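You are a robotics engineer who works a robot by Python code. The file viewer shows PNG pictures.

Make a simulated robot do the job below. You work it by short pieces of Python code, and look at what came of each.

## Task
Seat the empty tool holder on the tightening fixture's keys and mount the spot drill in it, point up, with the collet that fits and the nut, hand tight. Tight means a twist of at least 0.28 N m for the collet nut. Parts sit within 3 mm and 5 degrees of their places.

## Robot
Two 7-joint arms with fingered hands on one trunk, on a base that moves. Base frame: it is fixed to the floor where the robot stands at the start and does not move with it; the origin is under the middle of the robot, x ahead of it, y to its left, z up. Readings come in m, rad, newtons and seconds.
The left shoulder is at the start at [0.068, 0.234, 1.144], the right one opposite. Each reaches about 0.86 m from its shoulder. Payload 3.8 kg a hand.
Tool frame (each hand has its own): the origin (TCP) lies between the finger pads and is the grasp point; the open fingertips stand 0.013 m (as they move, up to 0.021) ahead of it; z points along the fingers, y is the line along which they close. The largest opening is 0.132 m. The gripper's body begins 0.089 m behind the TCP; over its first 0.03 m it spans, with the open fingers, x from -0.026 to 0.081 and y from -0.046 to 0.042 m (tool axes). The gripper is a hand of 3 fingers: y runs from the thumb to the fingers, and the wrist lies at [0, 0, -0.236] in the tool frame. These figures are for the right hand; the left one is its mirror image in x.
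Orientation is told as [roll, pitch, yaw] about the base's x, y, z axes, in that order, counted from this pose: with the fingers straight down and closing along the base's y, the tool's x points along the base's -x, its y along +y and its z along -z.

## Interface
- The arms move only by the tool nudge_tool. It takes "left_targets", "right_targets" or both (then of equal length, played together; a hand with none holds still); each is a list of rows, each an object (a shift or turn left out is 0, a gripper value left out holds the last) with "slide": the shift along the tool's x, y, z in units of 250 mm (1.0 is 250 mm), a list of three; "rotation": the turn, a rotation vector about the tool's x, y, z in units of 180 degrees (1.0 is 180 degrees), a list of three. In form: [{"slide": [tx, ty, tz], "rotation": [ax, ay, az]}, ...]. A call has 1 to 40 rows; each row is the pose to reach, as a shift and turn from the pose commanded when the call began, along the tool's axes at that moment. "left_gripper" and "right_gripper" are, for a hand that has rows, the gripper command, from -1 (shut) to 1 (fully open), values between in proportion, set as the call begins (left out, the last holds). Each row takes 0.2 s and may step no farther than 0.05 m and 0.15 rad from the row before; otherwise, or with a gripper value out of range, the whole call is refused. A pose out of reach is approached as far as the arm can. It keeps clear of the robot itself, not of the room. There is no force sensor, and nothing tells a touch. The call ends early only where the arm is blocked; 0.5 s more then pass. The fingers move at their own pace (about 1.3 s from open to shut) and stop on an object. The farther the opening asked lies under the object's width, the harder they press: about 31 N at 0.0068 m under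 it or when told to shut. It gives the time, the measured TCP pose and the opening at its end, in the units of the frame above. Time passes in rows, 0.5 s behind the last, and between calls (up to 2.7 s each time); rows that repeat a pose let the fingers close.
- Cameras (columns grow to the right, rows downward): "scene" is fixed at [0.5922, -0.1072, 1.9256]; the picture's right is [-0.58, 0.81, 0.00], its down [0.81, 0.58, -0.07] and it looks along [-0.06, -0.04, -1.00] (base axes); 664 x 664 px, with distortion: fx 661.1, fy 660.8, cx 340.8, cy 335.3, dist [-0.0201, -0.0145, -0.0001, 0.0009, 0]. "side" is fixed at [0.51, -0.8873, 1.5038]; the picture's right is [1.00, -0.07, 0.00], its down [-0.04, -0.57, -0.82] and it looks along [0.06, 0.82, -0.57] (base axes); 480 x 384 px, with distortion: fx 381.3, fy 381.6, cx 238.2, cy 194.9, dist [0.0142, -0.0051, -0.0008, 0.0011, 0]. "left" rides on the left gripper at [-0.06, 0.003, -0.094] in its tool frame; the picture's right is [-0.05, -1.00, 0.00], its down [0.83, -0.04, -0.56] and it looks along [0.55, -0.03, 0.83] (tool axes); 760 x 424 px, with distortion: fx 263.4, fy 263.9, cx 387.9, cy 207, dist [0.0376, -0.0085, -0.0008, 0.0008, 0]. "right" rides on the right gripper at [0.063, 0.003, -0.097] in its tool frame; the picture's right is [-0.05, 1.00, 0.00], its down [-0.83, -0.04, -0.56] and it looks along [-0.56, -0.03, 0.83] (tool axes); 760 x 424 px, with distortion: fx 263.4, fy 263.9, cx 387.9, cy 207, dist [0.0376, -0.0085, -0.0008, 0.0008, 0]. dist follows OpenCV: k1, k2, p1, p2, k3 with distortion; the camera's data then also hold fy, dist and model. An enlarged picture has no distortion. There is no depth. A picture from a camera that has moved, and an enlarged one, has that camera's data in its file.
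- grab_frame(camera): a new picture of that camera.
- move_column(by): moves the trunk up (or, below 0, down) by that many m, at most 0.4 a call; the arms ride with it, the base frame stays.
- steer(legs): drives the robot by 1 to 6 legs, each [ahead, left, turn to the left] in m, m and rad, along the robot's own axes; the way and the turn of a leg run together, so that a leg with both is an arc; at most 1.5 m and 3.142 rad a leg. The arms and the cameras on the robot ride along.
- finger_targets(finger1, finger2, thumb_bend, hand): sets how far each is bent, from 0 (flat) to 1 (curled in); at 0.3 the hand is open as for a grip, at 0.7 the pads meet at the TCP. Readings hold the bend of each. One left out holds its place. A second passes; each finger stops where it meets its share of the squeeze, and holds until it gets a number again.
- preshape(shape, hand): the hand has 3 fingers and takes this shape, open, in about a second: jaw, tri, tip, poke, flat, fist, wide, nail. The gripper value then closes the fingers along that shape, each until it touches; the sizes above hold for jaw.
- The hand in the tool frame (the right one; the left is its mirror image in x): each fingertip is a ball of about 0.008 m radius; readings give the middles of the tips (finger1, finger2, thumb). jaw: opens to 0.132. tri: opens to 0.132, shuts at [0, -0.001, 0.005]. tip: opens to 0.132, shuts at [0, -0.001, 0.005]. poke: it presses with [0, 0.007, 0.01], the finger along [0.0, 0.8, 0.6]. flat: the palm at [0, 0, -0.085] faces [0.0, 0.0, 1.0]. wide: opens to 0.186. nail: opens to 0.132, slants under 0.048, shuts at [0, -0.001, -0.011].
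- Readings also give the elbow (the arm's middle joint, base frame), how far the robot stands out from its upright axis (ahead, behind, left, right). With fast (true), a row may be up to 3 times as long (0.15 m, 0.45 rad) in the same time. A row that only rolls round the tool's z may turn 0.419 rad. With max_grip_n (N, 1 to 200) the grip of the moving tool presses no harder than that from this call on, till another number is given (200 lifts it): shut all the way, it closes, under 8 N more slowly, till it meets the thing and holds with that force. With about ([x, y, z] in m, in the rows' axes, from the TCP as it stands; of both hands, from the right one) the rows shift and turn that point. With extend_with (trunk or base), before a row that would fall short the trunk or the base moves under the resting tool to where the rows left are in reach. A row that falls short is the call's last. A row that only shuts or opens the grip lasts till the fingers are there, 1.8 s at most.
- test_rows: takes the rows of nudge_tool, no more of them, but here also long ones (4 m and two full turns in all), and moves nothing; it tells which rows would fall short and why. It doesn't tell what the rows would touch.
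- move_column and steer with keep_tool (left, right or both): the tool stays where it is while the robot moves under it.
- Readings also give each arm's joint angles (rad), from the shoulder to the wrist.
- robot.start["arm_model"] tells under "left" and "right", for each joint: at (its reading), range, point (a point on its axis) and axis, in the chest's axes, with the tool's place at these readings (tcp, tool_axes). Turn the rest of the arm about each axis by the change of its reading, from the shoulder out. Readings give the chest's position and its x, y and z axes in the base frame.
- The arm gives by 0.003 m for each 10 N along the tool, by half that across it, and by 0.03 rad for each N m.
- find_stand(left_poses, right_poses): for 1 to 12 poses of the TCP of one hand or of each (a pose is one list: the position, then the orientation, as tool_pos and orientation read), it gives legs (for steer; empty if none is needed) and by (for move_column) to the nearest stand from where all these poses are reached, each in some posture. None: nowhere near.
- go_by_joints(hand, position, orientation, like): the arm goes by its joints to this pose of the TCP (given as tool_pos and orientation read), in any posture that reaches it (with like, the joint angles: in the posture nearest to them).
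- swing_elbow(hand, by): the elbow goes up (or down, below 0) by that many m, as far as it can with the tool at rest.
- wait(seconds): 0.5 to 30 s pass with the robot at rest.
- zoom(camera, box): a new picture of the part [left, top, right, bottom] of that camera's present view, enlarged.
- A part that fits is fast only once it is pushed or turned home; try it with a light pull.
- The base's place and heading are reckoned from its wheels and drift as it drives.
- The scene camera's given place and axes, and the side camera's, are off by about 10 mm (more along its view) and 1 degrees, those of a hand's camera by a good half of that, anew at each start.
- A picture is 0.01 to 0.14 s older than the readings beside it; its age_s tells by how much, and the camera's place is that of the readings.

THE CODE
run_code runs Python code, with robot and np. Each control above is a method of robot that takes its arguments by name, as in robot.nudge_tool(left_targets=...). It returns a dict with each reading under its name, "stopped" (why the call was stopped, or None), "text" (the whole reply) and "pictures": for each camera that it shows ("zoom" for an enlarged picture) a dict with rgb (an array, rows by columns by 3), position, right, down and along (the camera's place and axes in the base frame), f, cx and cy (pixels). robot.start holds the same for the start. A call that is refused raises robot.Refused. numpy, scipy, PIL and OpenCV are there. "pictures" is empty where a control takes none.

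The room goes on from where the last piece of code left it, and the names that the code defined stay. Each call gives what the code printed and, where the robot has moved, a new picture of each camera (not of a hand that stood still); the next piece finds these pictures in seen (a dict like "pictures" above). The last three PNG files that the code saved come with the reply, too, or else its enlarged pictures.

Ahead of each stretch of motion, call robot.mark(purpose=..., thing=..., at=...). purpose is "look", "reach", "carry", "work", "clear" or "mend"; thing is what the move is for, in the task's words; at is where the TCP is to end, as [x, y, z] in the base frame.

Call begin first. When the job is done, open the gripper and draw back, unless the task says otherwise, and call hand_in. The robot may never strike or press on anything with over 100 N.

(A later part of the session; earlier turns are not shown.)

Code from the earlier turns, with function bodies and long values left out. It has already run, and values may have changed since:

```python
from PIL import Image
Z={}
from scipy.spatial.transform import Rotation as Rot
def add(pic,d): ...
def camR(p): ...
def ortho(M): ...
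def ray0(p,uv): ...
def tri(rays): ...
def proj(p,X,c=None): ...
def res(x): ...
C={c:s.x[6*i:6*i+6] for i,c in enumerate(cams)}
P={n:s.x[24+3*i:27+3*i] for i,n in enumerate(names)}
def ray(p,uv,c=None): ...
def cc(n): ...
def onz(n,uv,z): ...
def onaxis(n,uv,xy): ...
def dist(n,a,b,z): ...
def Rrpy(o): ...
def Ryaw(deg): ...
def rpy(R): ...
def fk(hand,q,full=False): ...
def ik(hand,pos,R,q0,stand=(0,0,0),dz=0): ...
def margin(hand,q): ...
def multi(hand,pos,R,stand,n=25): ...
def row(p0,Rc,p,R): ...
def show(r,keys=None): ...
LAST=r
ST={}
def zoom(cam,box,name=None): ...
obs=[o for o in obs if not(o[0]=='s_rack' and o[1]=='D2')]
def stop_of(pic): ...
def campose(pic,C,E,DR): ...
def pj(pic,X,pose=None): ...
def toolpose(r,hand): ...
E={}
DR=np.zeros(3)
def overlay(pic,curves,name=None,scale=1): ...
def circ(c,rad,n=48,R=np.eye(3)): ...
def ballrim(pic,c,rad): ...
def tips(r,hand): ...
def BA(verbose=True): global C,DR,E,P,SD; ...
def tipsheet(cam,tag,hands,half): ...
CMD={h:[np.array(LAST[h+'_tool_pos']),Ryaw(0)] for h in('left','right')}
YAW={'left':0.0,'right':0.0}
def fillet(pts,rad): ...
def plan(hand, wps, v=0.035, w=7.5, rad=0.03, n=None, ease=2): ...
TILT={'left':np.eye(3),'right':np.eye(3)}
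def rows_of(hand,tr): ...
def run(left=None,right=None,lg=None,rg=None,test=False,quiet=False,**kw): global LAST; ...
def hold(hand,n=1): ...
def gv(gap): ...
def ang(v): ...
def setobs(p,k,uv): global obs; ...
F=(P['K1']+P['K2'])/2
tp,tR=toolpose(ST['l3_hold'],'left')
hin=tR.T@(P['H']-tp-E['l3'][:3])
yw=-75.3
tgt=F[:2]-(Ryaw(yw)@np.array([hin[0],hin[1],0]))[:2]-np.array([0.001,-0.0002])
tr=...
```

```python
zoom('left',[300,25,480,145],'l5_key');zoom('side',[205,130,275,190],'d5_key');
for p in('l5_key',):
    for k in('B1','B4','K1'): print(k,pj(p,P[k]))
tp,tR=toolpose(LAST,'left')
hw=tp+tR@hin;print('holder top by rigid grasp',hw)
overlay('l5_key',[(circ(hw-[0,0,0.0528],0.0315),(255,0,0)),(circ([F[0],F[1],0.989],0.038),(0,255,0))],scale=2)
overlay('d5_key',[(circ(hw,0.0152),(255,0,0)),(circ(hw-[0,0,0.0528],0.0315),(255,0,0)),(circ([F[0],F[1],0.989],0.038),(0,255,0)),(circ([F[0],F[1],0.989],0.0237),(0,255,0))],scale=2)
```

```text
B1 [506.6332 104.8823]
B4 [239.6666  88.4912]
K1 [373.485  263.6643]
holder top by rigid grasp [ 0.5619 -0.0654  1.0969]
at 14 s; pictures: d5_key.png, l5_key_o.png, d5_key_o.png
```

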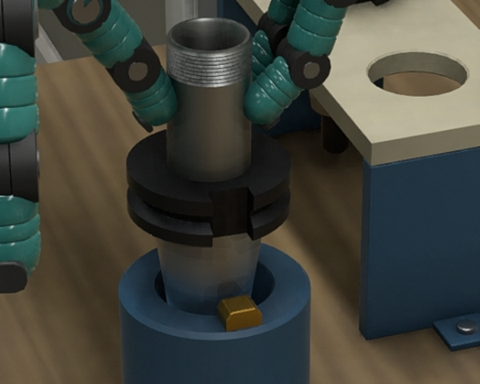

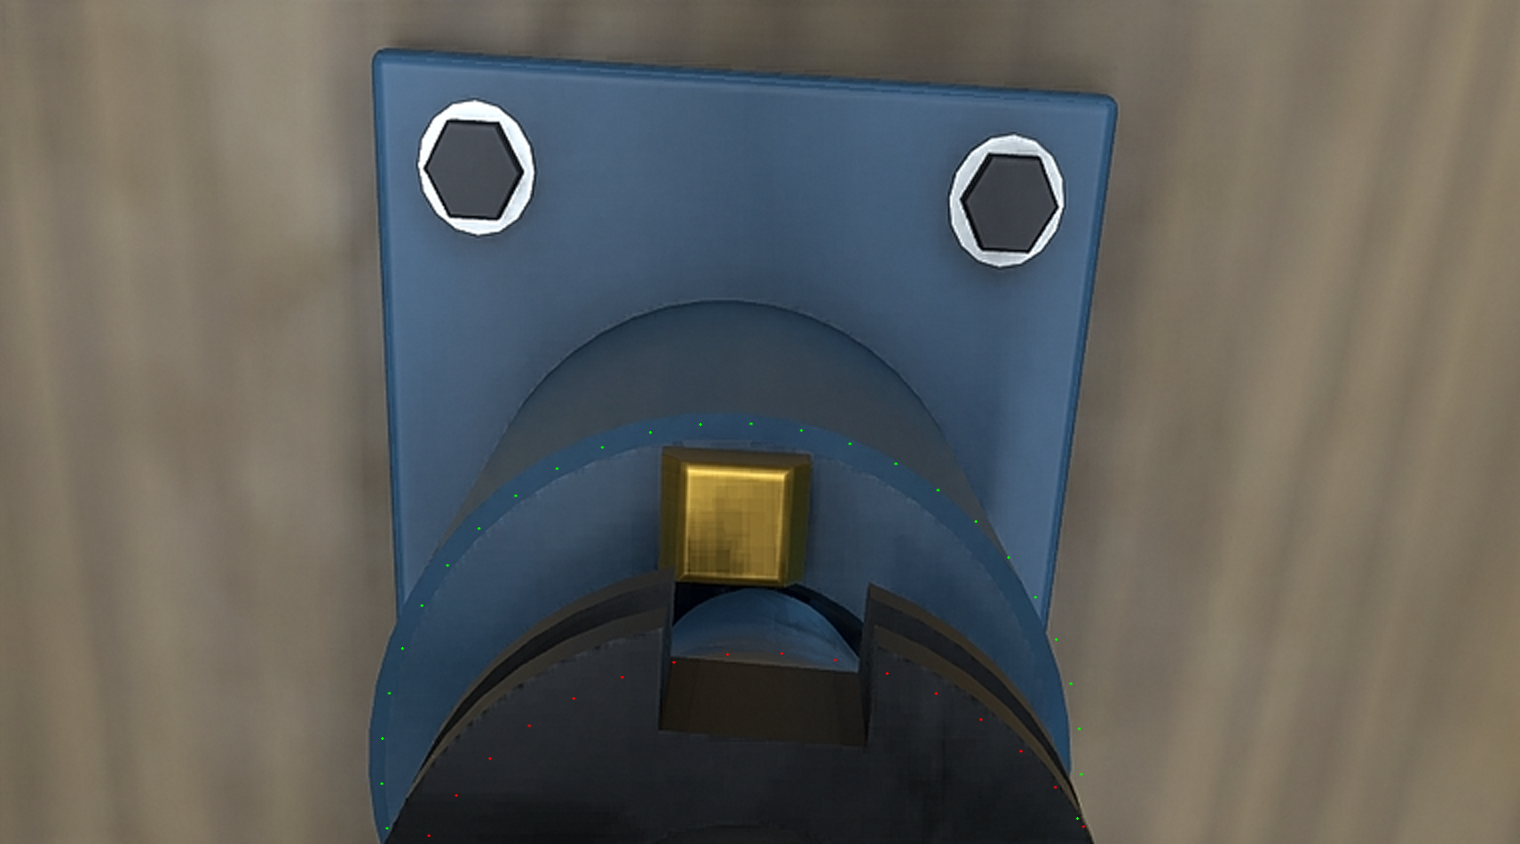

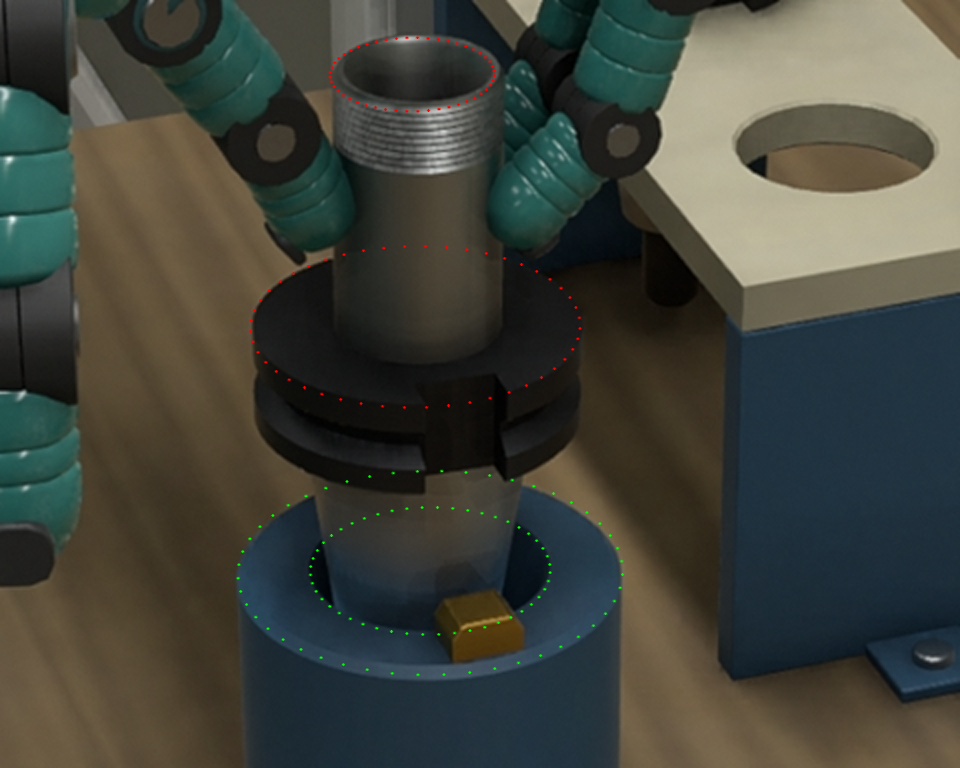

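```python
add('l5_key',dict(B4=(237,85),B1=(504.5,101.5),K1=(368,262)));add('l5_hold',dict(RB=(138,190)))
add('r5_hold',dict(B1=(66,141),B2=(343,56),B4=(74,298)))
BA()
def ray(pic,uv):
    p=Z[pic];o,R=campose(pic,C,E,DR);d=R@np.array([(uv[0]-p['cx'])/p['f'],(uv[1]-p['cy'])/p['f'],1]);return o,d/np.linalg.norm(d)
def onz(n,uv,z):
    o,d=ray(n,uv); return o+d*(z-o[2])/d[2]
def onaxis(n,uv,xy):
    o,d=ray(n,uv); t=((np.array(xy[:2])-o[:2])@d[:2])/(d[:2]@d[:2]); X=o+d*t
    return X[2], np.linalg.norm(X[:2]-xy[:2])
F=(P['K1']+P['K2'])/2;kd=P['K1']-P['K2'];kd/=np.linalg.norm(kd);kn=np.array([-kd[1],kd[0],0])
zf=1.0441
S=[onz('l5_key',u,zf) for u in[(331,313),(329.5,364.5),(432.5,373),(437.5,322)]]
for s_ in S: print((s_-F)@kd,(s_-F)@kn)
S0=[P[k]-P['H'] for k in('S1','S2','S3','S4')];sd_=(S0[1]+S0[2]);sd_[2]=0;sd_/=np.linalg.norm(sd_);print([(round(s@sd_,4),round(s@np.array([-sd_[1],sd_[0],0]),4)) for s in S0])
for u in[(267,163),(452,190)]: print('flange edge',(onz('l5_hold',u,zf)-F)@kn)
for u in[(290,278),(419,282)]: print('nose edge',(onz('l5_hold',u,1.0969)-F)@kn)
print('nose centre',onz('l5_hold',(355,281),1.0969)-F, tri([ray('l5_hold',(355,281)),ray('d5_key',(208.5,36.5))])-F, kd,kn)
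```

```text
scene [-0.0037 -0.0011  0.0054  0.0018 -0.003  -0.008 ] [0.0019 0.0018 0.0017 0.0019 0.0021 0.0017]
side [ 0.0018  0.      0.0043  0.0005 -0.0026  0.0062] [0.0015 0.0017 0.0023 0.0017 0.0016 0.0019]
left [ 0.0002  0.0034 -0.0179  0.0002  0.0021 -0.0032] [0.0006 0.0006 0.0007 0.0018 0.0017 0.0018]
right [ 0.0009 -0.0029  0.0134  0.0035  0.0065 -0.0003] [0.0006 0.0005 0.0006 0.0019 0.0021 0.0019]
drift [-0.003   0.0005 -0.0005]
l [-0.     -0.0005  0.     -0.001  -0.0009 -0.0004]
l1 [-0.0003  0.0004  0.0005  0.      0.      0.0016]
l2 [-0.0005 -0.0003 -0.0007  0.0003  0.0008  0.    ]
l3 [ 0.0003  0.0002 -0.0001 -0.0003 -0.0003 -0.0012]
l4 [ 0.0008  0.0003  0.0001  0.0007 -0.0008 -0.0002]
l5 [-0.0005 -0.0001  0.      0.0009  0.0003  0.0008]
r [-0.0001  0.0005  0.0002  0.0008  0.0009  0.0014]
r1 [-0.0001 -0.0004 -0.0002 -0.0006  0.0002 -0.0009]
r5 [ 0.0003  0.0001  0.0001  0.0003 -0.0011 -0.0003]
B1 [ 0.5431 -0.1256  0.8964] [0.0005 0.0006 0.001 ]
C10 [ 0.754  -0.2331  0.9184] [0.0009 0.0007 0.001 ]
D [ 0.7692 -0.2913  0.9748] [0.0009 0.0008 0.001 ]
D2 [0.6447 0.2163 1.124 ] [0.0007 0.001  0.001 ]
H [0.6709 0.1186 1.0558] [0.0005 0.0006 0.0009]
K1 [ 0.5721 -0.0948  0.9972] [0.0005 0.0005 0.0008]
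K2 [ 0.5567 -0.0371  0.9972] [0.0005 0.0005 0.0008]
N [ 0.5904 -0.4841  0.9044] [0.0009 0.0012 0.0011]
P1 [ 0.7414 -0.319   0.9126] [0.0009 0.0009 0.001 ]
R1 [0.6414 0.0538 0.9834] [0.0005 0.0005 0.0009]
S1 [0.7019 0.1236 1.003 ] [0.0006 0.0006 0.001 ]
T1 [ 0.6819 -0.0969  0.8924] [0.0006 0.0006 0.001 ]
rms 0.6449874231872009 []
[-0.6 -0.6 -0.6  0.1 -0.1  1.   0.1 -0.6 -0.1 -0.1 -0.2  0.1  1.   0.9 -0.9  0.2 -0.4 -0.1 -0.4  0.2]
0.03181084250523039 0.005911131199494903
0.024005306051789285 0.005897878073834394
0.02353533602595262 -0.010197910478986959
0.03135313343826036 -0.010248146070312004
[(np.float64(0.0303), np.float64(0.008)), (np.float64(0.0228), np.float64(0.008)), (np.float64(0.0234), np.float64(-0.008)), (np.float64(0.0303), np.float64(-0.0078))]
flange edge 0.028943225611401637
flange edge -0.033872073285577335
nose edge 0.015424799654074502
nose edge -0.016588137222860396
nose centre [-0.0005 -0.0007  0.0997] [-0.0009 -0.0006  0.0999] [ 0.2574 -0.9663 -0.0006] [0.9663 0.2574 0.    ]
at 14 s; pictures: none, as the robot has not moved
```

```python
TILT['left']=Rot.from_rotvec(np.array([kd[0],kd[1],0])*np.radians(1.8)).as_matrix()
xy=CMD['left'][0][:2]+0.0015*kn[:2]-0.0005*kd[:2]
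tr=np.array([[xy[0],xy[1],z,-75.7] for z in(1.075,1.068,1.060,1.053,1.048,1.044,1.0415,1.0405)])
run(left=tr)
zoom('left',[300,25,480,145],'l6_key');zoom('side',[205,135,275,195],'d6_key');zoom('left',[240,60,560,300],'l6_hold');
```

```text
left cmd [ 0.5654 -0.0663  1.0405] -75.7 meas [0.5648, -0.066, 1.0432] [  1.83   0.   -75.52] gap 0.0224 tips [[-0.0118, 0.0162, 0.0049], [0.0117, 0.0174, 0.0051], [-0.0006, -0.0212, 0.0039]] bend [0.65, 0.65, 0.62] q [2.222, 0.684, -1.332, 1.712, -1.229, 1.593, -1.37]
stopped: None clock 16.1
at 16 s; pictures: scene, left, side, l6_key.png, d6_key.png, l6_hold.png
```

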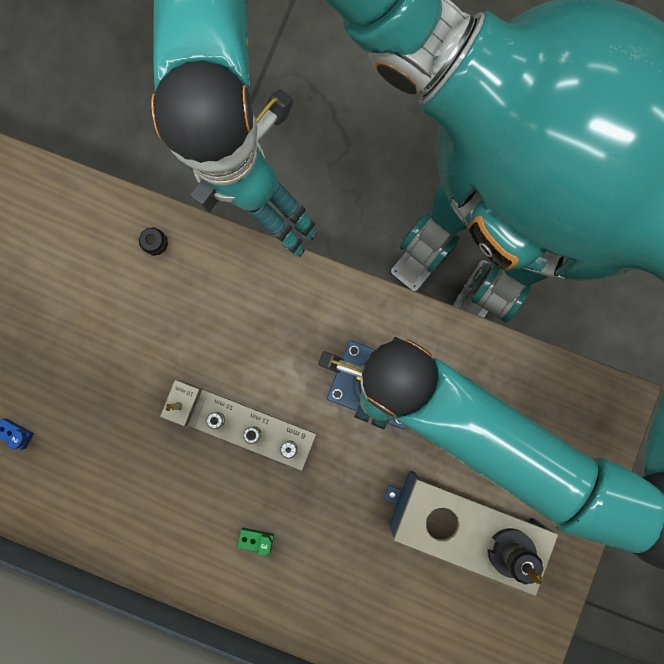

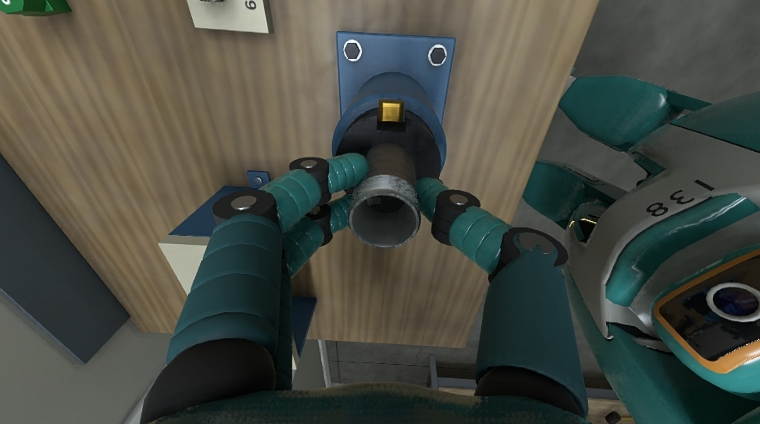

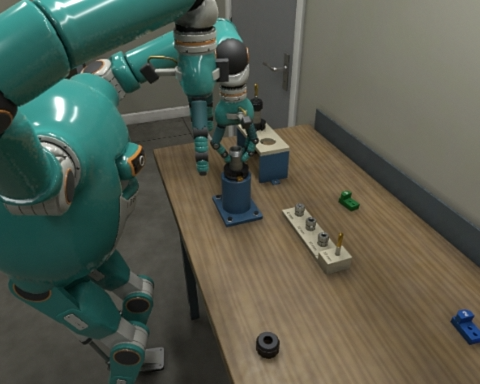

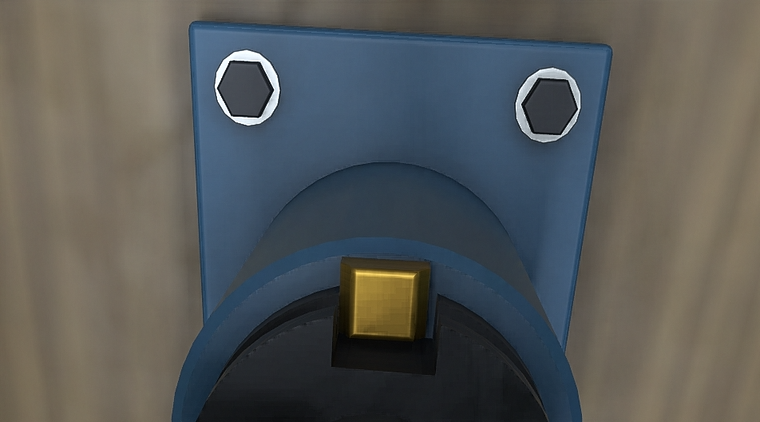

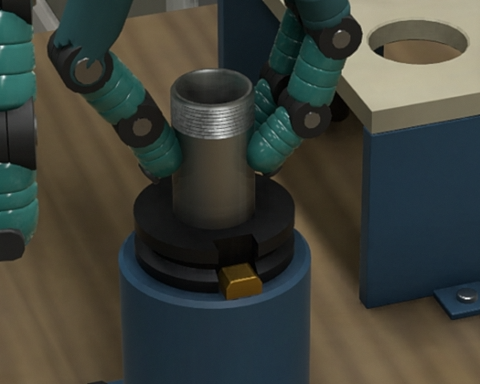

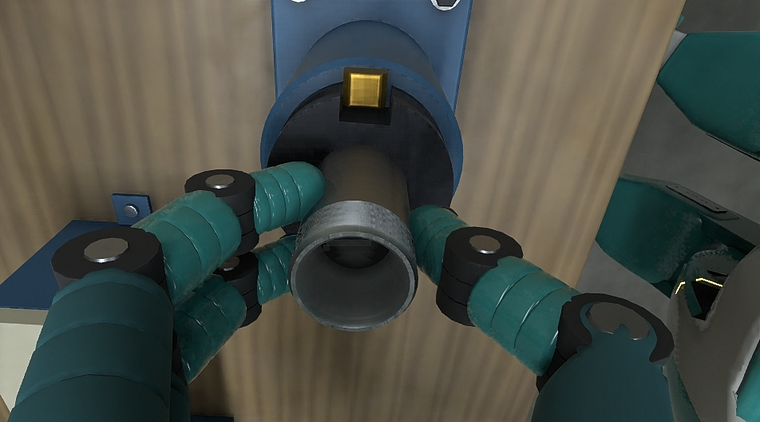

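```python
add('l6_key',dict(B4=(245,89),B1=(551,106),K1=(384,303)));add('l6_hold',dict(RB=(132,211)))
robot.mark(purpose='clear',thing='empty tool holder',at=[0.655,0.11,1.17])
x,y,z=CMD['left'][0]
tr=np.vstack([[[x,y,1.042,-75.7]]*2,plan('left',[[x,y,1.125,-70],[0.655,0.11,1.17,50]],v=0.03,w=8.2,rad=0.025,ease=2)])
tr[2,2]=max(tr[2,2],1.047)
print(tr)
run(left=tr,lg=1)
zoom('scene',[335,340,425,430],'s_seat');zoom('side',[205,135,275,195],'d_seat');
```

```text
[[  0.5654  -0.0663   1.042  -75.7   ]
 [  0.5654  -0.0663   1.042  -75.7   ]
 [  0.5654  -0.0663   1.0476 -75.2221]
 [  0.5654  -0.0663   1.0688 -73.7883]
 [  0.5654  -0.0663   1.0972 -71.8765]
 [  0.5686  -0.0602   1.121  -66.1972]
 [  0.5741  -0.0493   1.129  -58.4507]
 [  0.5798  -0.0379   1.1322 -50.7043]
 [  0.5856  -0.0266   1.1351 -42.9578]
 [  0.5914  -0.0152   1.138  -35.2113]
 [  0.5972  -0.0038   1.141  -27.4648]
 [  0.603    0.0076   1.1439 -19.7183]
 [  0.6087   0.019    1.1468 -11.9719]
 [  0.6145   0.0303   1.1497  -4.2254]
 [  0.6203   0.0417   1.1526   3.5211]
 [  0.6261   0.0531   1.1555  11.2676]
 [  0.6319   0.0645   1.1584  19.0141]
 [  0.6377   0.0759   1.1613  26.7606]
 [  0.6434   0.0872   1.1642  34.507 ]
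 [  0.6492   0.0986   1.1671  42.2535]
 [  0.6536   0.1072   1.1693  48.0634]
 [  0.655    0.11     1.17    50.    ]]
left cmd [0.655 0.11  1.17 ] 50.0 meas [0.6559, 0.1091, 1.1702] [-1.2  -1.38 50.19] gap 0.1305 tips [[-0.0121, 0.0744, 0.005], [0.0119, 0.0742, 0.0048], [0.0005, -0.0747, 0.0038]] bend [0.3, 0.3, 0.31] q [2.47, 1.038, -1.592, 1.41, -1.033, 1.752, 0.204]
stopped: None clock 20.8
at 21 s; pictures: scene, left, side, s_seat.png, d_seat.png
```

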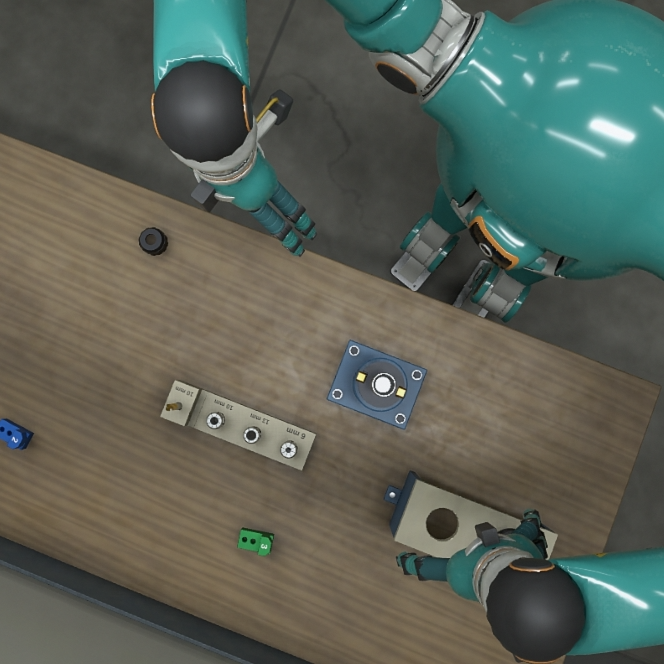

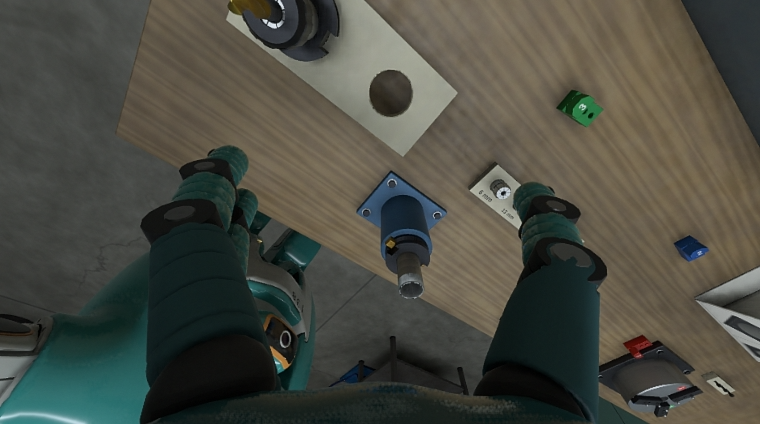

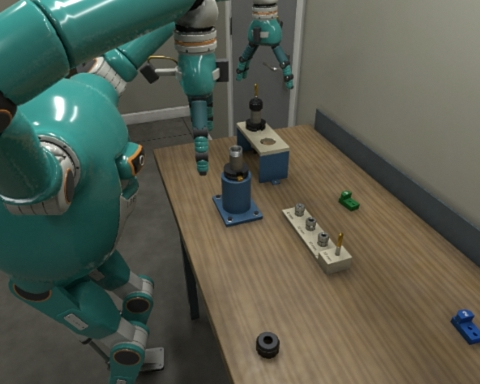

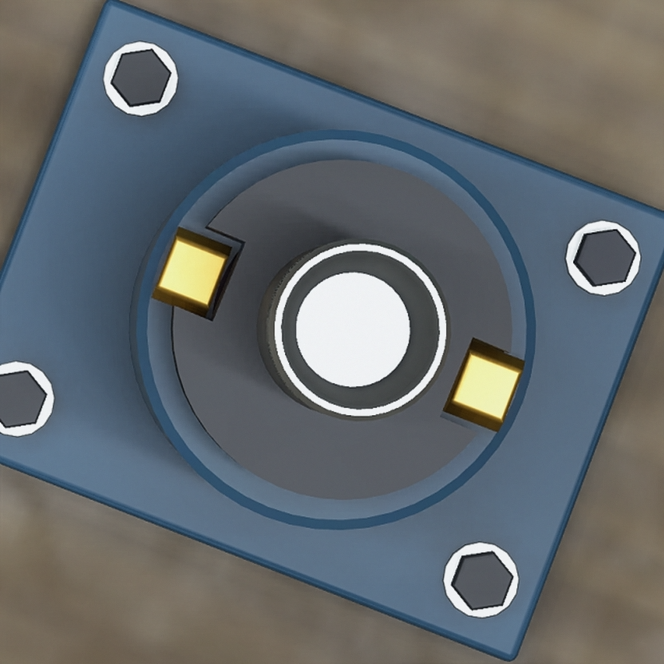

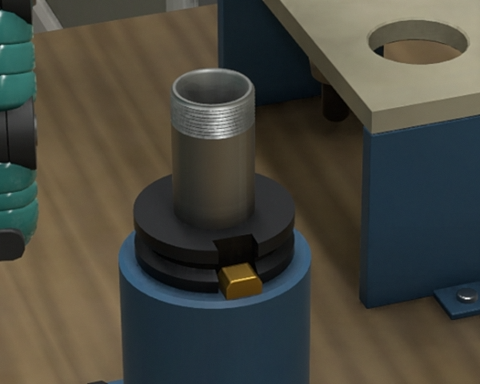

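```python
zoom('left',[320,165,500,315],'l7_fix');zoom('left',[347,245,473,315],'l7_top');zoom('side',[282,203,362,267],'d_col');
chp=np.array(LAST['chest position']);chR=ortho(np.array(LAST['chest axes']).T)
q0=np.array(LAST['right_joint angles'])
for z in(1.10,1.13):
    q1,e,el=ik('right',[0.754,-0.233,z],Ryaw(105),np.array([2.45,0.9,-1.9,1.1,-0.9,1.6,0.3]));print(q1,e,el)
    for t in np.linspace(0,1,9):
        p,R,pts=fk('right',q0+(q1-q0)*t,True);print(chR@p+chp,np.round((chR@R)[:,2],2),chR@pts[3]+chp)
```

```text
[ 2.4061  0.878  -1.9267  1.0029 -0.9336  1.6049  0.2475] 5.551175881353214e-06 [ 0.4833 -0.357   1.3086]
[ 0.4944 -0.311   1.2068] [ 0.  0. -1.] [ 0.2636 -0.485   1.3639]
[ 0.5161 -0.3833  1.2137] [ 0.1   0.21 -0.97] [ 0.2383 -0.5338  1.3205]
[ 0.5426 -0.4323  1.1884] [ 0.15  0.41 -0.9 ] [ 0.2433 -0.5682  1.2662]
[ 0.5814 -0.4425  1.1437] [ 0.13  0.56 -0.82] [ 0.2777 -0.5825  1.2162]
[ 0.627  -0.4117  1.0979] [ 0.05  0.64 -0.77] [ 0.333  -0.5735  1.1843]
[ 0.6684 -0.3538  1.064 ] [-0.06  0.62 -0.78] [ 0.3955 -0.5417  1.1791]
[ 0.7    -0.2922  1.0479] [-0.14  0.51 -0.85] [ 0.4494 -0.4908  1.2023]
[ 0.7264 -0.2488  1.0553] [-0.13  0.29 -0.95] [ 0.4815 -0.4269  1.2489]
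[ 0.754 -0.233  1.1  ] [ 0.  0. -1.] [ 0.4833 -0.357   1.3086]
[ 2.4618  0.8399 -1.9861  0.9114 -0.872   1.6578  0.195 ] 2.2070490510460757e-05 [ 0.4795 -0.3428  1.3216]
[ 0.4944 -0.311   1.2068] [ 0.  0. -1.] [ 0.2636 -0.485   1.3639]
[ 0.5156 -0.3851  1.2155] [ 0.1   0.23 -0.97] [ 0.2381 -0.5348  1.3192]
[ 0.5422 -0.4349  1.1904] [ 0.14  0.43 -0.89] [ 0.2443 -0.5694  1.2635]
[ 0.5819 -0.4441  1.1456] [ 0.12  0.59 -0.8 ] [ 0.2812 -0.5826  1.2131]
[ 0.6286 -0.4111  1.1009] [ 0.02  0.67 -0.74] [ 0.3392 -0.5713  1.1826]
[ 0.6705 -0.3513  1.0698] [-0.09  0.65 -0.76] [ 0.403  -0.5362  1.1807]
[ 0.7021 -0.2896  1.0584] [-0.17  0.52 -0.83] [ 0.4559 -0.4818  1.2084]
[ 0.7284 -0.2476  1.0734] [-0.15  0.3  -0.94] [ 0.4841 -0.4148  1.2591]
[ 0.754 -0.233  1.13 ] [ 0.  0. -1.] [ 0.4795 -0.3428  1.3216]
at 21 s; pictures: l7_fix.png, l7_top.png, d_col.png
```

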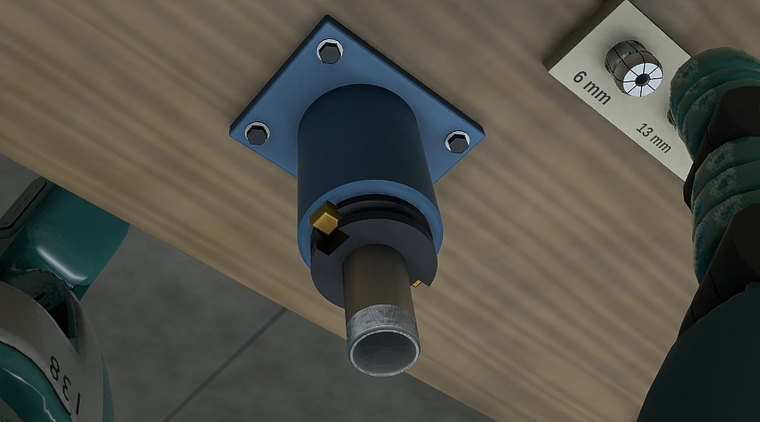

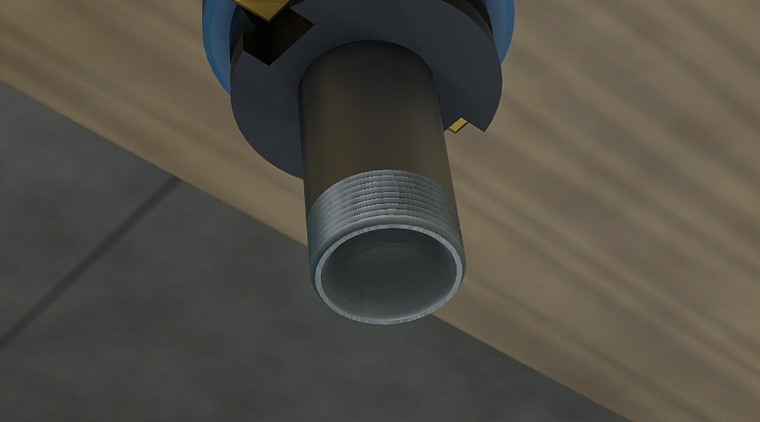

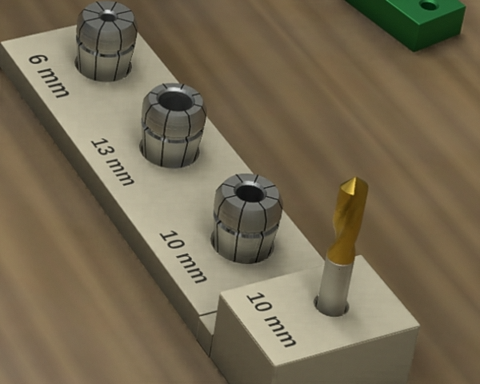

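```python
add('l7_fix',dict(B3=(330,53),B2=(258,135),B4=(459,143),K2=(326,221),C6=(643,80),T1=(549,71),X=(385,354)))
add('l7_top',dict(X=(388,275)));add('s_seat',dict(X=(360.5,329.5)));add('d_seat',dict(X=(212,87.5)))
BA()
robot.mark(purpose='reach',thing='10 mm collet',at=[0.754,-0.233,0.917])
r=robot.go_by_joints(hand='right',position=[0.754,-0.233,1.12],orientation=[0,0,float(np.radians(105))],like=[2.44,0.86,-1.96,0.95,-0.89,1.64,0.21])
LAST=r;show(r,['right','stop','clock','chest','left_tool','left_ori'])
CMD['right']=[np.array([0.754,-0.233,1.12]),Ryaw(105)];YAW['right']=105.
```

```text
scene [-0.0039 -0.0023  0.006   0.0004 -0.0031 -0.0079] [0.0017 0.0015 0.0016 0.0016 0.0018 0.0016]
side [ 0.0016 -0.0005  0.0047  0.0004 -0.002   0.0058] [0.0015 0.0016 0.0022 0.0016 0.0015 0.0017]
left [ 0.0008  0.0036 -0.018   0.0011  0.0018 -0.0037] [0.0005 0.0005 0.0007 0.0015 0.0015 0.0016]
right [ 0.001  -0.003   0.0135  0.0024  0.0067  0.0001] [0.0006 0.0005 0.0006 0.0018 0.002  0.0018]
drift [-0.0028  0.0005 -0.0003]
l [-0.     -0.0005 -0.     -0.0011 -0.0009 -0.0004]
l1 [-0.0002  0.0005  0.0006  0.0001  0.0001  0.0015]
l2 [-0.0004 -0.0002 -0.0005  0.0001  0.0006 -0.0002]
l3 [ 0.0003  0.0002 -0.     -0.0003 -0.0002 -0.0013]
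l4 [ 0.0008  0.0003  0.0002  0.0008 -0.0008 -0.0004]
l5 [ 0.0001 -0.      0.0001  0.0013 -0.0003  0.0007]
l6 [-0.0009 -0.0003 -0.0002 -0.0003  0.0008  0.0003]
l7 [ 0.0003 -0.0003 -0.0003  0.0001  0.0001  0.0008]
r [-0.      0.0005  0.0001  0.0007  0.0009  0.0013]
r1 [-0.0001 -0.0004 -0.0001 -0.0006  0.0002 -0.0008]
r5 [ 0.0004  0.0001  0.0002  0.0004 -0.0012 -0.0003]
B1 [ 0.5434 -0.1256  0.897 ] [0.0005 0.0005 0.0009]
C10 [ 0.7541 -0.2331  0.9191] [0.0008 0.0007 0.0009]
D [ 0.7693 -0.2912  0.9755] [0.0008 0.0007 0.0009]
D2 [0.6448 0.2157 1.1245] [0.0006 0.001  0.0009]
H [0.671  0.1183 1.0563] [0.0004 0.0005 0.0008]
K1 [ 0.5724 -0.0949  0.9976] [0.0004 0.0004 0.0008]
K2 [ 0.557  -0.0372  0.9976] [0.0004 0.0004 0.0008]
N [ 0.5907 -0.4837  0.9048] [0.0009 0.0011 0.001 ]
P1 [ 0.7416 -0.3188  0.9133] [0.0009 0.0008 0.001 ]
R1 [0.6416 0.0535 0.984 ] [0.0004 0.0004 0.0009]
S1 [0.702  0.1233 1.0037] [0.0005 0.0005 0.001 ]
T1 [ 0.6822 -0.097   0.8931] [0.0006 0.0005 0.001 ]
X [ 0.5643 -0.0662  1.0633] [0.0004 0.0005 0.0007]
rms 0.6402202062908187 []
[-1.  -0.7 -1.   0.  -0.6  0.9  0.1 -0.7 -0.1 -0.2 -0.4  0.2  0.9  1.1 -1.   0.4 -0.6 -0.  -0.6  0.3]
stopped None
clock 26.2
left_tool_pos [0.6562, 0.109, 1.1698]
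left_orientation [-0.019, -0.028, 0.873]
right_tool_pos [0.7551, -0.2341, 1.1206]
right_orientation [-0.002, -0.001, 1.835]
right_finger_gap 0.1318
right_shape jaw
right_bend [0.3, 0.3, 0.3]
right_fingertips [[0.0125, 0.0739, 0.0055], [-0.0124, 0.0735, 0.0051], [0.0001, -0.0747, 0.0037]]
right_joint angles [2.449, 0.855, -1.958, 0.944, -0.899, 1.642, 0.215]
right_elbow [0.4802, -0.3484, 1.3125]
chest position [0.1721, -0.0399, 1.1269]
chest axes [[0.9393, 0.0009, -0.3432], [-0.0009, 1.0, 0.0001], [0.3432, 0.0002, 0.9393]]
at 26 s; pictures: scene, right, side
```

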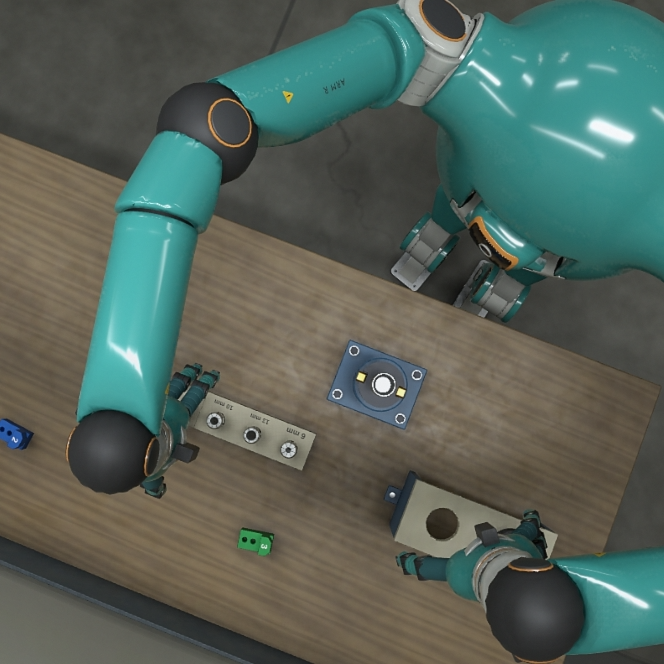

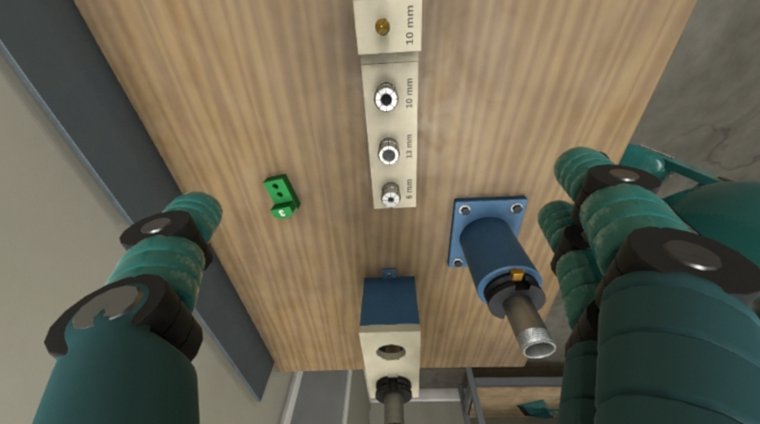

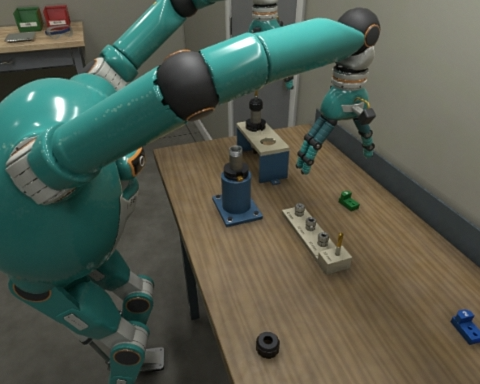

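```python
zoom('right',[290,0,490,120],'r8_col');zoom('right',[280,120,480,232],'r8_tray');zoom('right',[350,185,660,365],'r8_fix');
```

```text
at 26 s; pictures: r8_col.png, r8_tray.png, r8_fix.png
```

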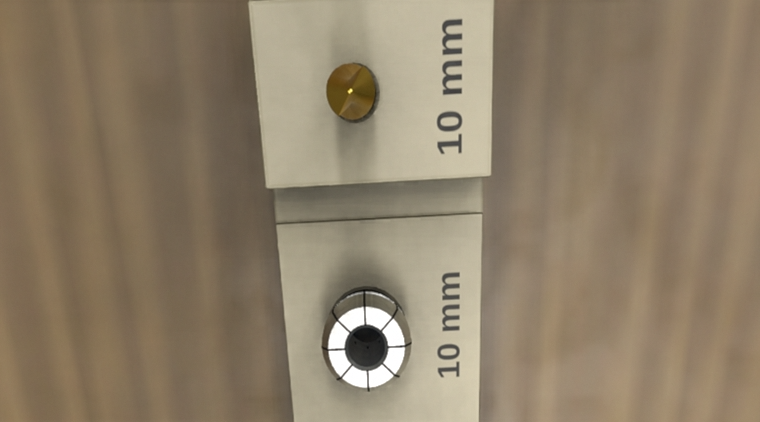

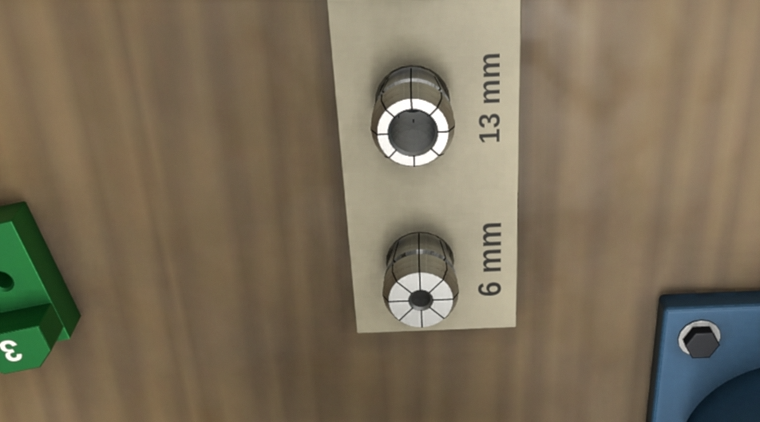

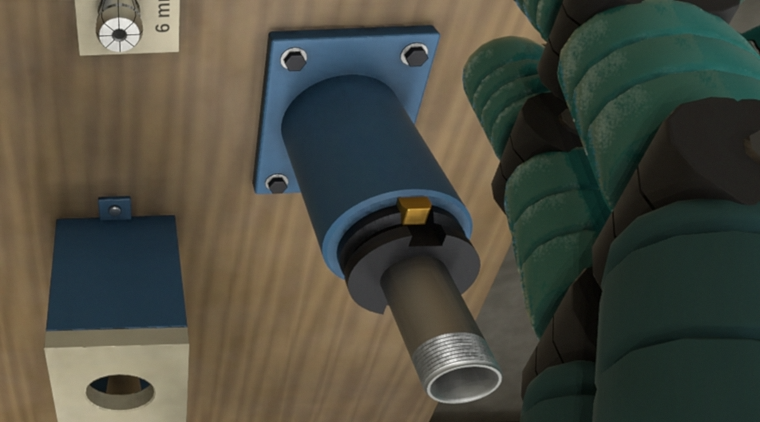

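```python
new={'r8_col':dict(D=(350.5,91),C10=(367,347.5),P4=(267,188),P3=(491,175)),
'r8_tray':dict(C13=(413,132),C6=(420.5,299),T2=(358,332),T1=(516,326),B4=(703,343)),
'r8_fix':dict(B4=(295,61),B1=(417,56),B3=(277,185),K1=(416,215),X=(464,384),RB=(115,211),R2=(45,347),R1=(189,344))}
for p,dct in new.items():
    print(p,[(k,np.round(pj(p,P[k])-v,1)) for k,v in dct.items()])
    add(p,dct)
add('d_col',dict(C10=(249,189),C13=(175.5,99),C6=(108,14),D=(355,177),P1=(274,369),P2=(419,323),P3=(219,293)))
BA()
c=P['C10']
cur=[(circ(c,0.011),(255,0,0)),(circ(c-[0,0,0.005],0.0135),(0,255,0)),(circ(c-[0,0,0.010],0.0135),(0,255,255)),(circ(c-[0,0,0.015],0.013),(255,255,0))]
overlay('d_col',cur,scale=3)
im=Image.open('d_col_o.png').crop((500,420,1020,860)).resize((1040,880));im.save('d_col_o.png')
overlay('l2_tray',[(cv_-c+P['C6'],col) for cv_,col in cur],scale=2)
```

```text
r8_col [('D', array([ 4.7, -1.5])), ('C10', array([ 1.2, -1. ])), ('P4', array([ 0.3, -0.9])), ('P3', array([-0.3,  0.6]))]
r8_tray [('C13', array([ 1.7, -0.5])), ('C6', array([1.5, 0.4])), ('T2', array([-0.,  0.])), ('T1', array([-0.3,  0. ])), ('B4', array([-1.6, -0.7]))]
r8_fix [('B4', array([0. , 0.5])), ('B1', array([-0.5,  0.6])), ('B3', array([0.6, 0.4])), ('K1', array([ 0.6, -0.9])), ('X', array([ 1.8, -1.5])), ('RB', array([ 0. , -0.7])), ('R2', array([-0. ,  0.5])), ('R1', array([ 0.9, -0.8]))]
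scene [-0.0035 -0.0009  0.0057  0.0017 -0.0036 -0.0084] [0.0015 0.0014 0.0014 0.0014 0.0016 0.0015]
side [ 0.0028 -0.0011  0.0039 -0.0003 -0.0033  0.0066] [0.0013 0.0014 0.0017 0.0014 0.0014 0.0015]
left [ 0.0005  0.0035 -0.0179  0.001   0.0026 -0.0037] [0.0005 0.0005 0.0006 0.0014 0.0014 0.0015]
right [ 0.0014 -0.0032  0.0134  0.0021  0.0053 -0.0006] [0.0005 0.0005 0.0006 0.0014 0.0015 0.0015]
drift [-0.0028  0.0004 -0.0001]
l [-0.0001 -0.0005 -0.     -0.0011 -0.0009 -0.0005]
l1 [-0.0001  0.0005  0.0006  0.      0.0003  0.0015]
l2 [-0.0004 -0.0002 -0.0005  0.      0.0006 -0.0002]
l3 [ 0.0003  0.0002 -0.0001 -0.0003 -0.0003 -0.0013]
l4 [ 0.0008  0.0004  0.0002  0.0008 -0.0008 -0.0004]
l5 [ 0.0001 -0.      0.0001  0.0011 -0.0003  0.0006]
l6 [-0.001  -0.0003 -0.0001 -0.0005  0.0009  0.0003]
l7 [ 0.0003 -0.0003 -0.0003  0.0002  0.0002  0.0009]
r [-0.      0.0005  0.0001  0.0012  0.001   0.0013]
r1 [ 0.0001 -0.0004  0.     -0.0003  0.0004 -0.0006]
r5 [ 0.0004  0.0002  0.0002  0.0006 -0.0012 -0.0003]
r8 [-0.0003 -0.0001 -0.0002  0.0004 -0.0008 -0.    ]
B1 [ 0.5434 -0.1257  0.8968] [0.0004 0.0004 0.0008]
C10 [ 0.7543 -0.2329  0.9192] [0.0006 0.0005 0.0008]
D [ 0.7698 -0.291   0.9752] [0.0006 0.0006 0.0008]
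D2 [0.6449 0.2158 1.1244] [0.0006 0.0009 0.0009]
H [0.671  0.1184 1.0561] [0.0004 0.0005 0.0008]
K1 [ 0.5724 -0.0949  0.9975] [0.0003 0.0004 0.0007]
K2 [ 0.557  -0.0371  0.9975] [0.0003 0.0004 0.0007]
N [ 0.591  -0.484   0.9047] [0.0007 0.0009 0.0009]
P1 [ 0.7418 -0.3191  0.913 ] [0.0007 0.0006 0.0008]
R1 [0.6416 0.0536 0.9838] [0.0004 0.0004 0.0008]
S1 [0.702  0.1234 1.0034] [0.0004 0.0005 0.0009]
T1 [ 0.6822 -0.097   0.8929] [0.0004 0.0004 0.0008]
X [ 0.5644 -0.0661  1.0633] [0.0003 0.0004 0.0007]
rms 0.6990488604680305 [('d_col', 'C10', array([0.3, 2.8])), ('d_col', 'P1', array([ 0.7, -2.6]))]
[-1.  -0.7 -0.9  0.1 -0.4  1.  -0.3 -0.5 -0.4 -0.  -0.5  0.2  0.5  1.1 -1.2  0.4 -0.8 -0.1 -0.6  0.2]
at 26 s; pictures: d_col_o.png, l2_tray_o.png
```

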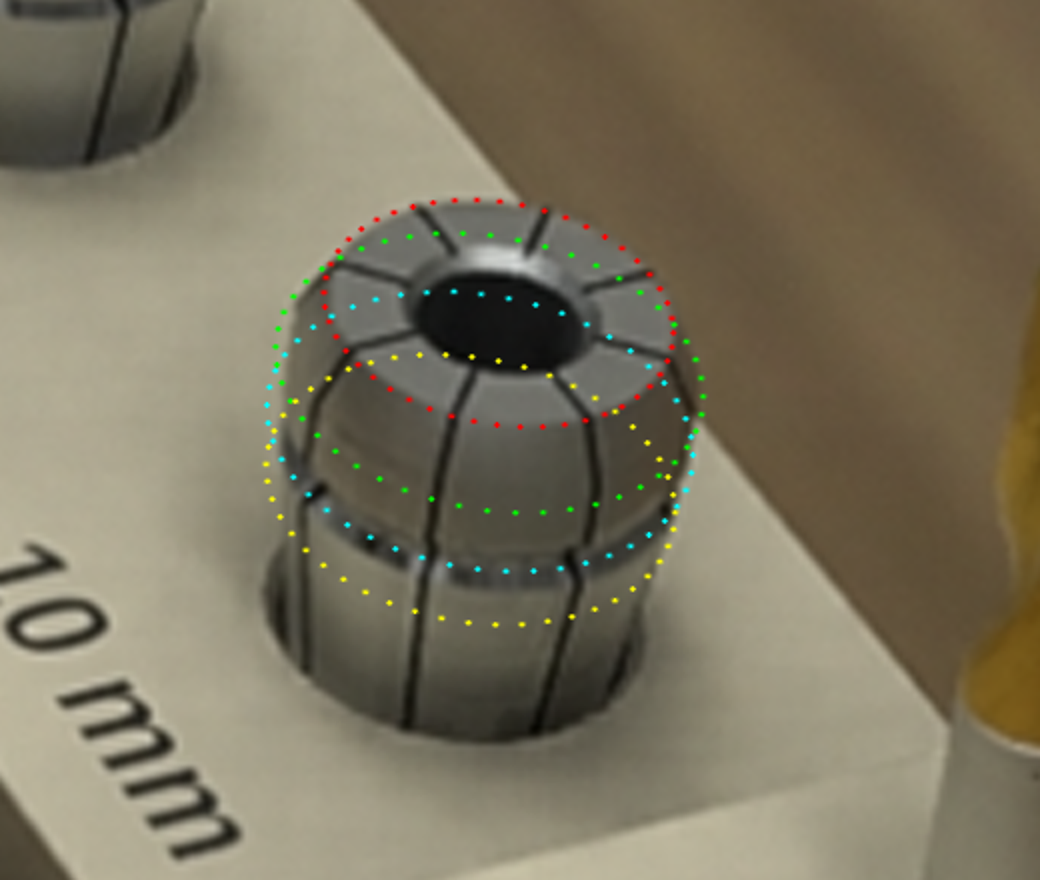

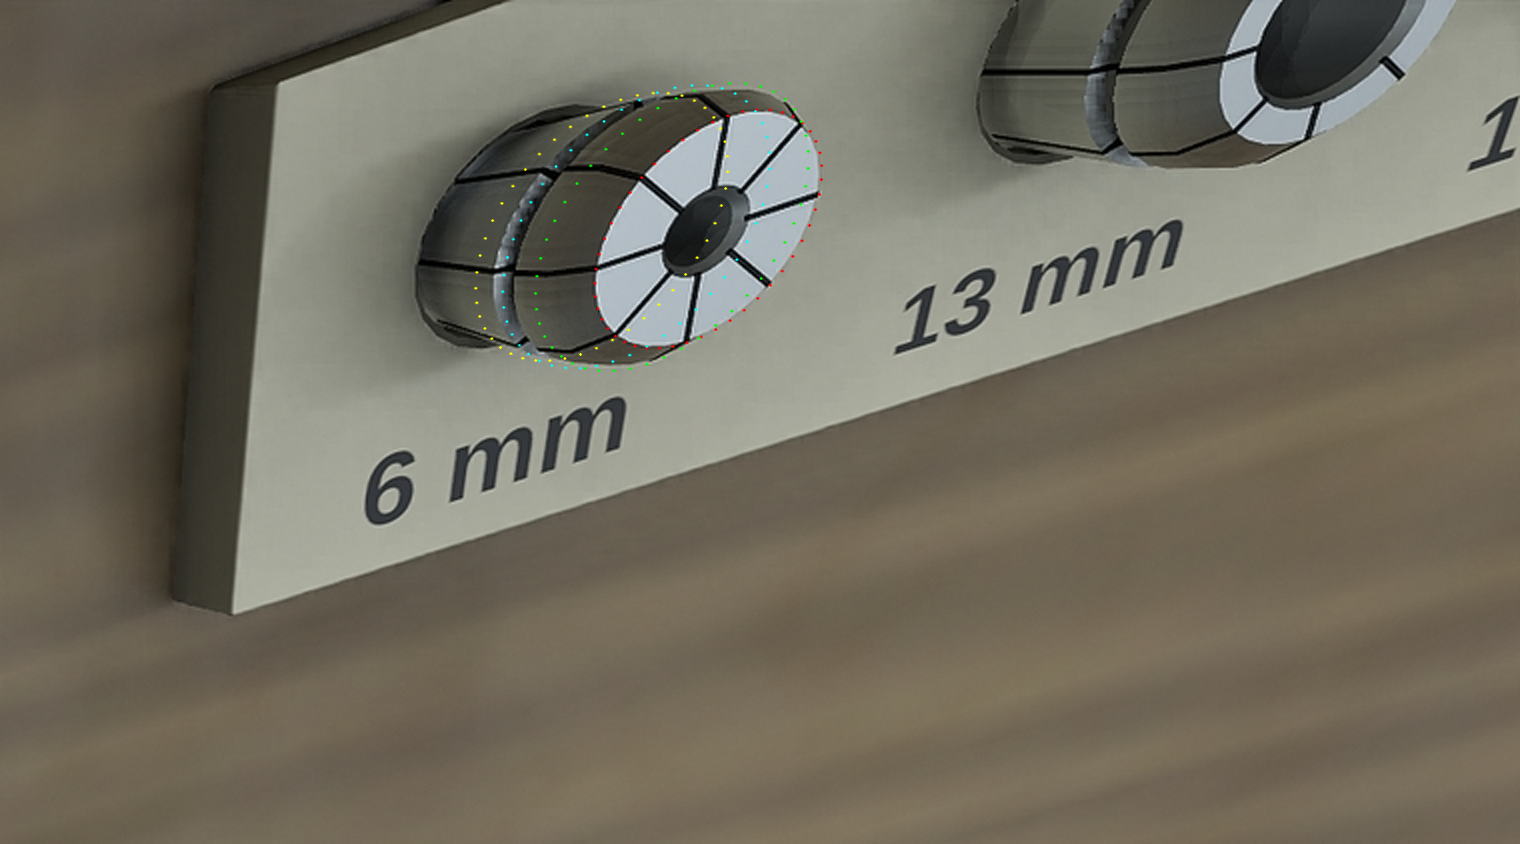

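```python
c=P['C10'];yt=Ryaw(105)[:,1]
OFF=np.array([0.0007,-0.0009,0.0003])
g=c-0.001*yt+[0,0,-0.0018]-OFF
tr=plan('right',[[g[0],g[1],g[2],105]],v=0.033,ease=3.5);print(len(tr))
run(right=tr,rg=gv(0.048),max_grip_n=12)
zoom('right',[270,130,510,265],'r9_col');zoom('side',[282,195,362,267],'d9_col');
tp,tR=toolpose(LAST,'right');print('collet top in tool',tR.T@(c-tp),pj('r9_col',c))
```

```text
10
right cmd [ 0.7545 -0.2318  0.9171] 105.0 meas [0.7562, -0.2329, 0.9164] [ -0.11   0.06 105.14] gap 0.0473 tips [[0.0113, 0.0319, 0.0048], [-0.0118, 0.0316, 0.0046], [-0.0008, -0.0325, 0.0042]] bend [0.55, 0.55, 0.56] q [2.218, 0.887, -2.039, 1.25, -1.002, 1.208, 0.349]
stopped: None clock 28.6
collet top in tool [-0.0005  0.0019 -0.0028] [368.1695 250.6064]
at 29 s; pictures: scene, right, side, r9_col.png, d9_col.png
```

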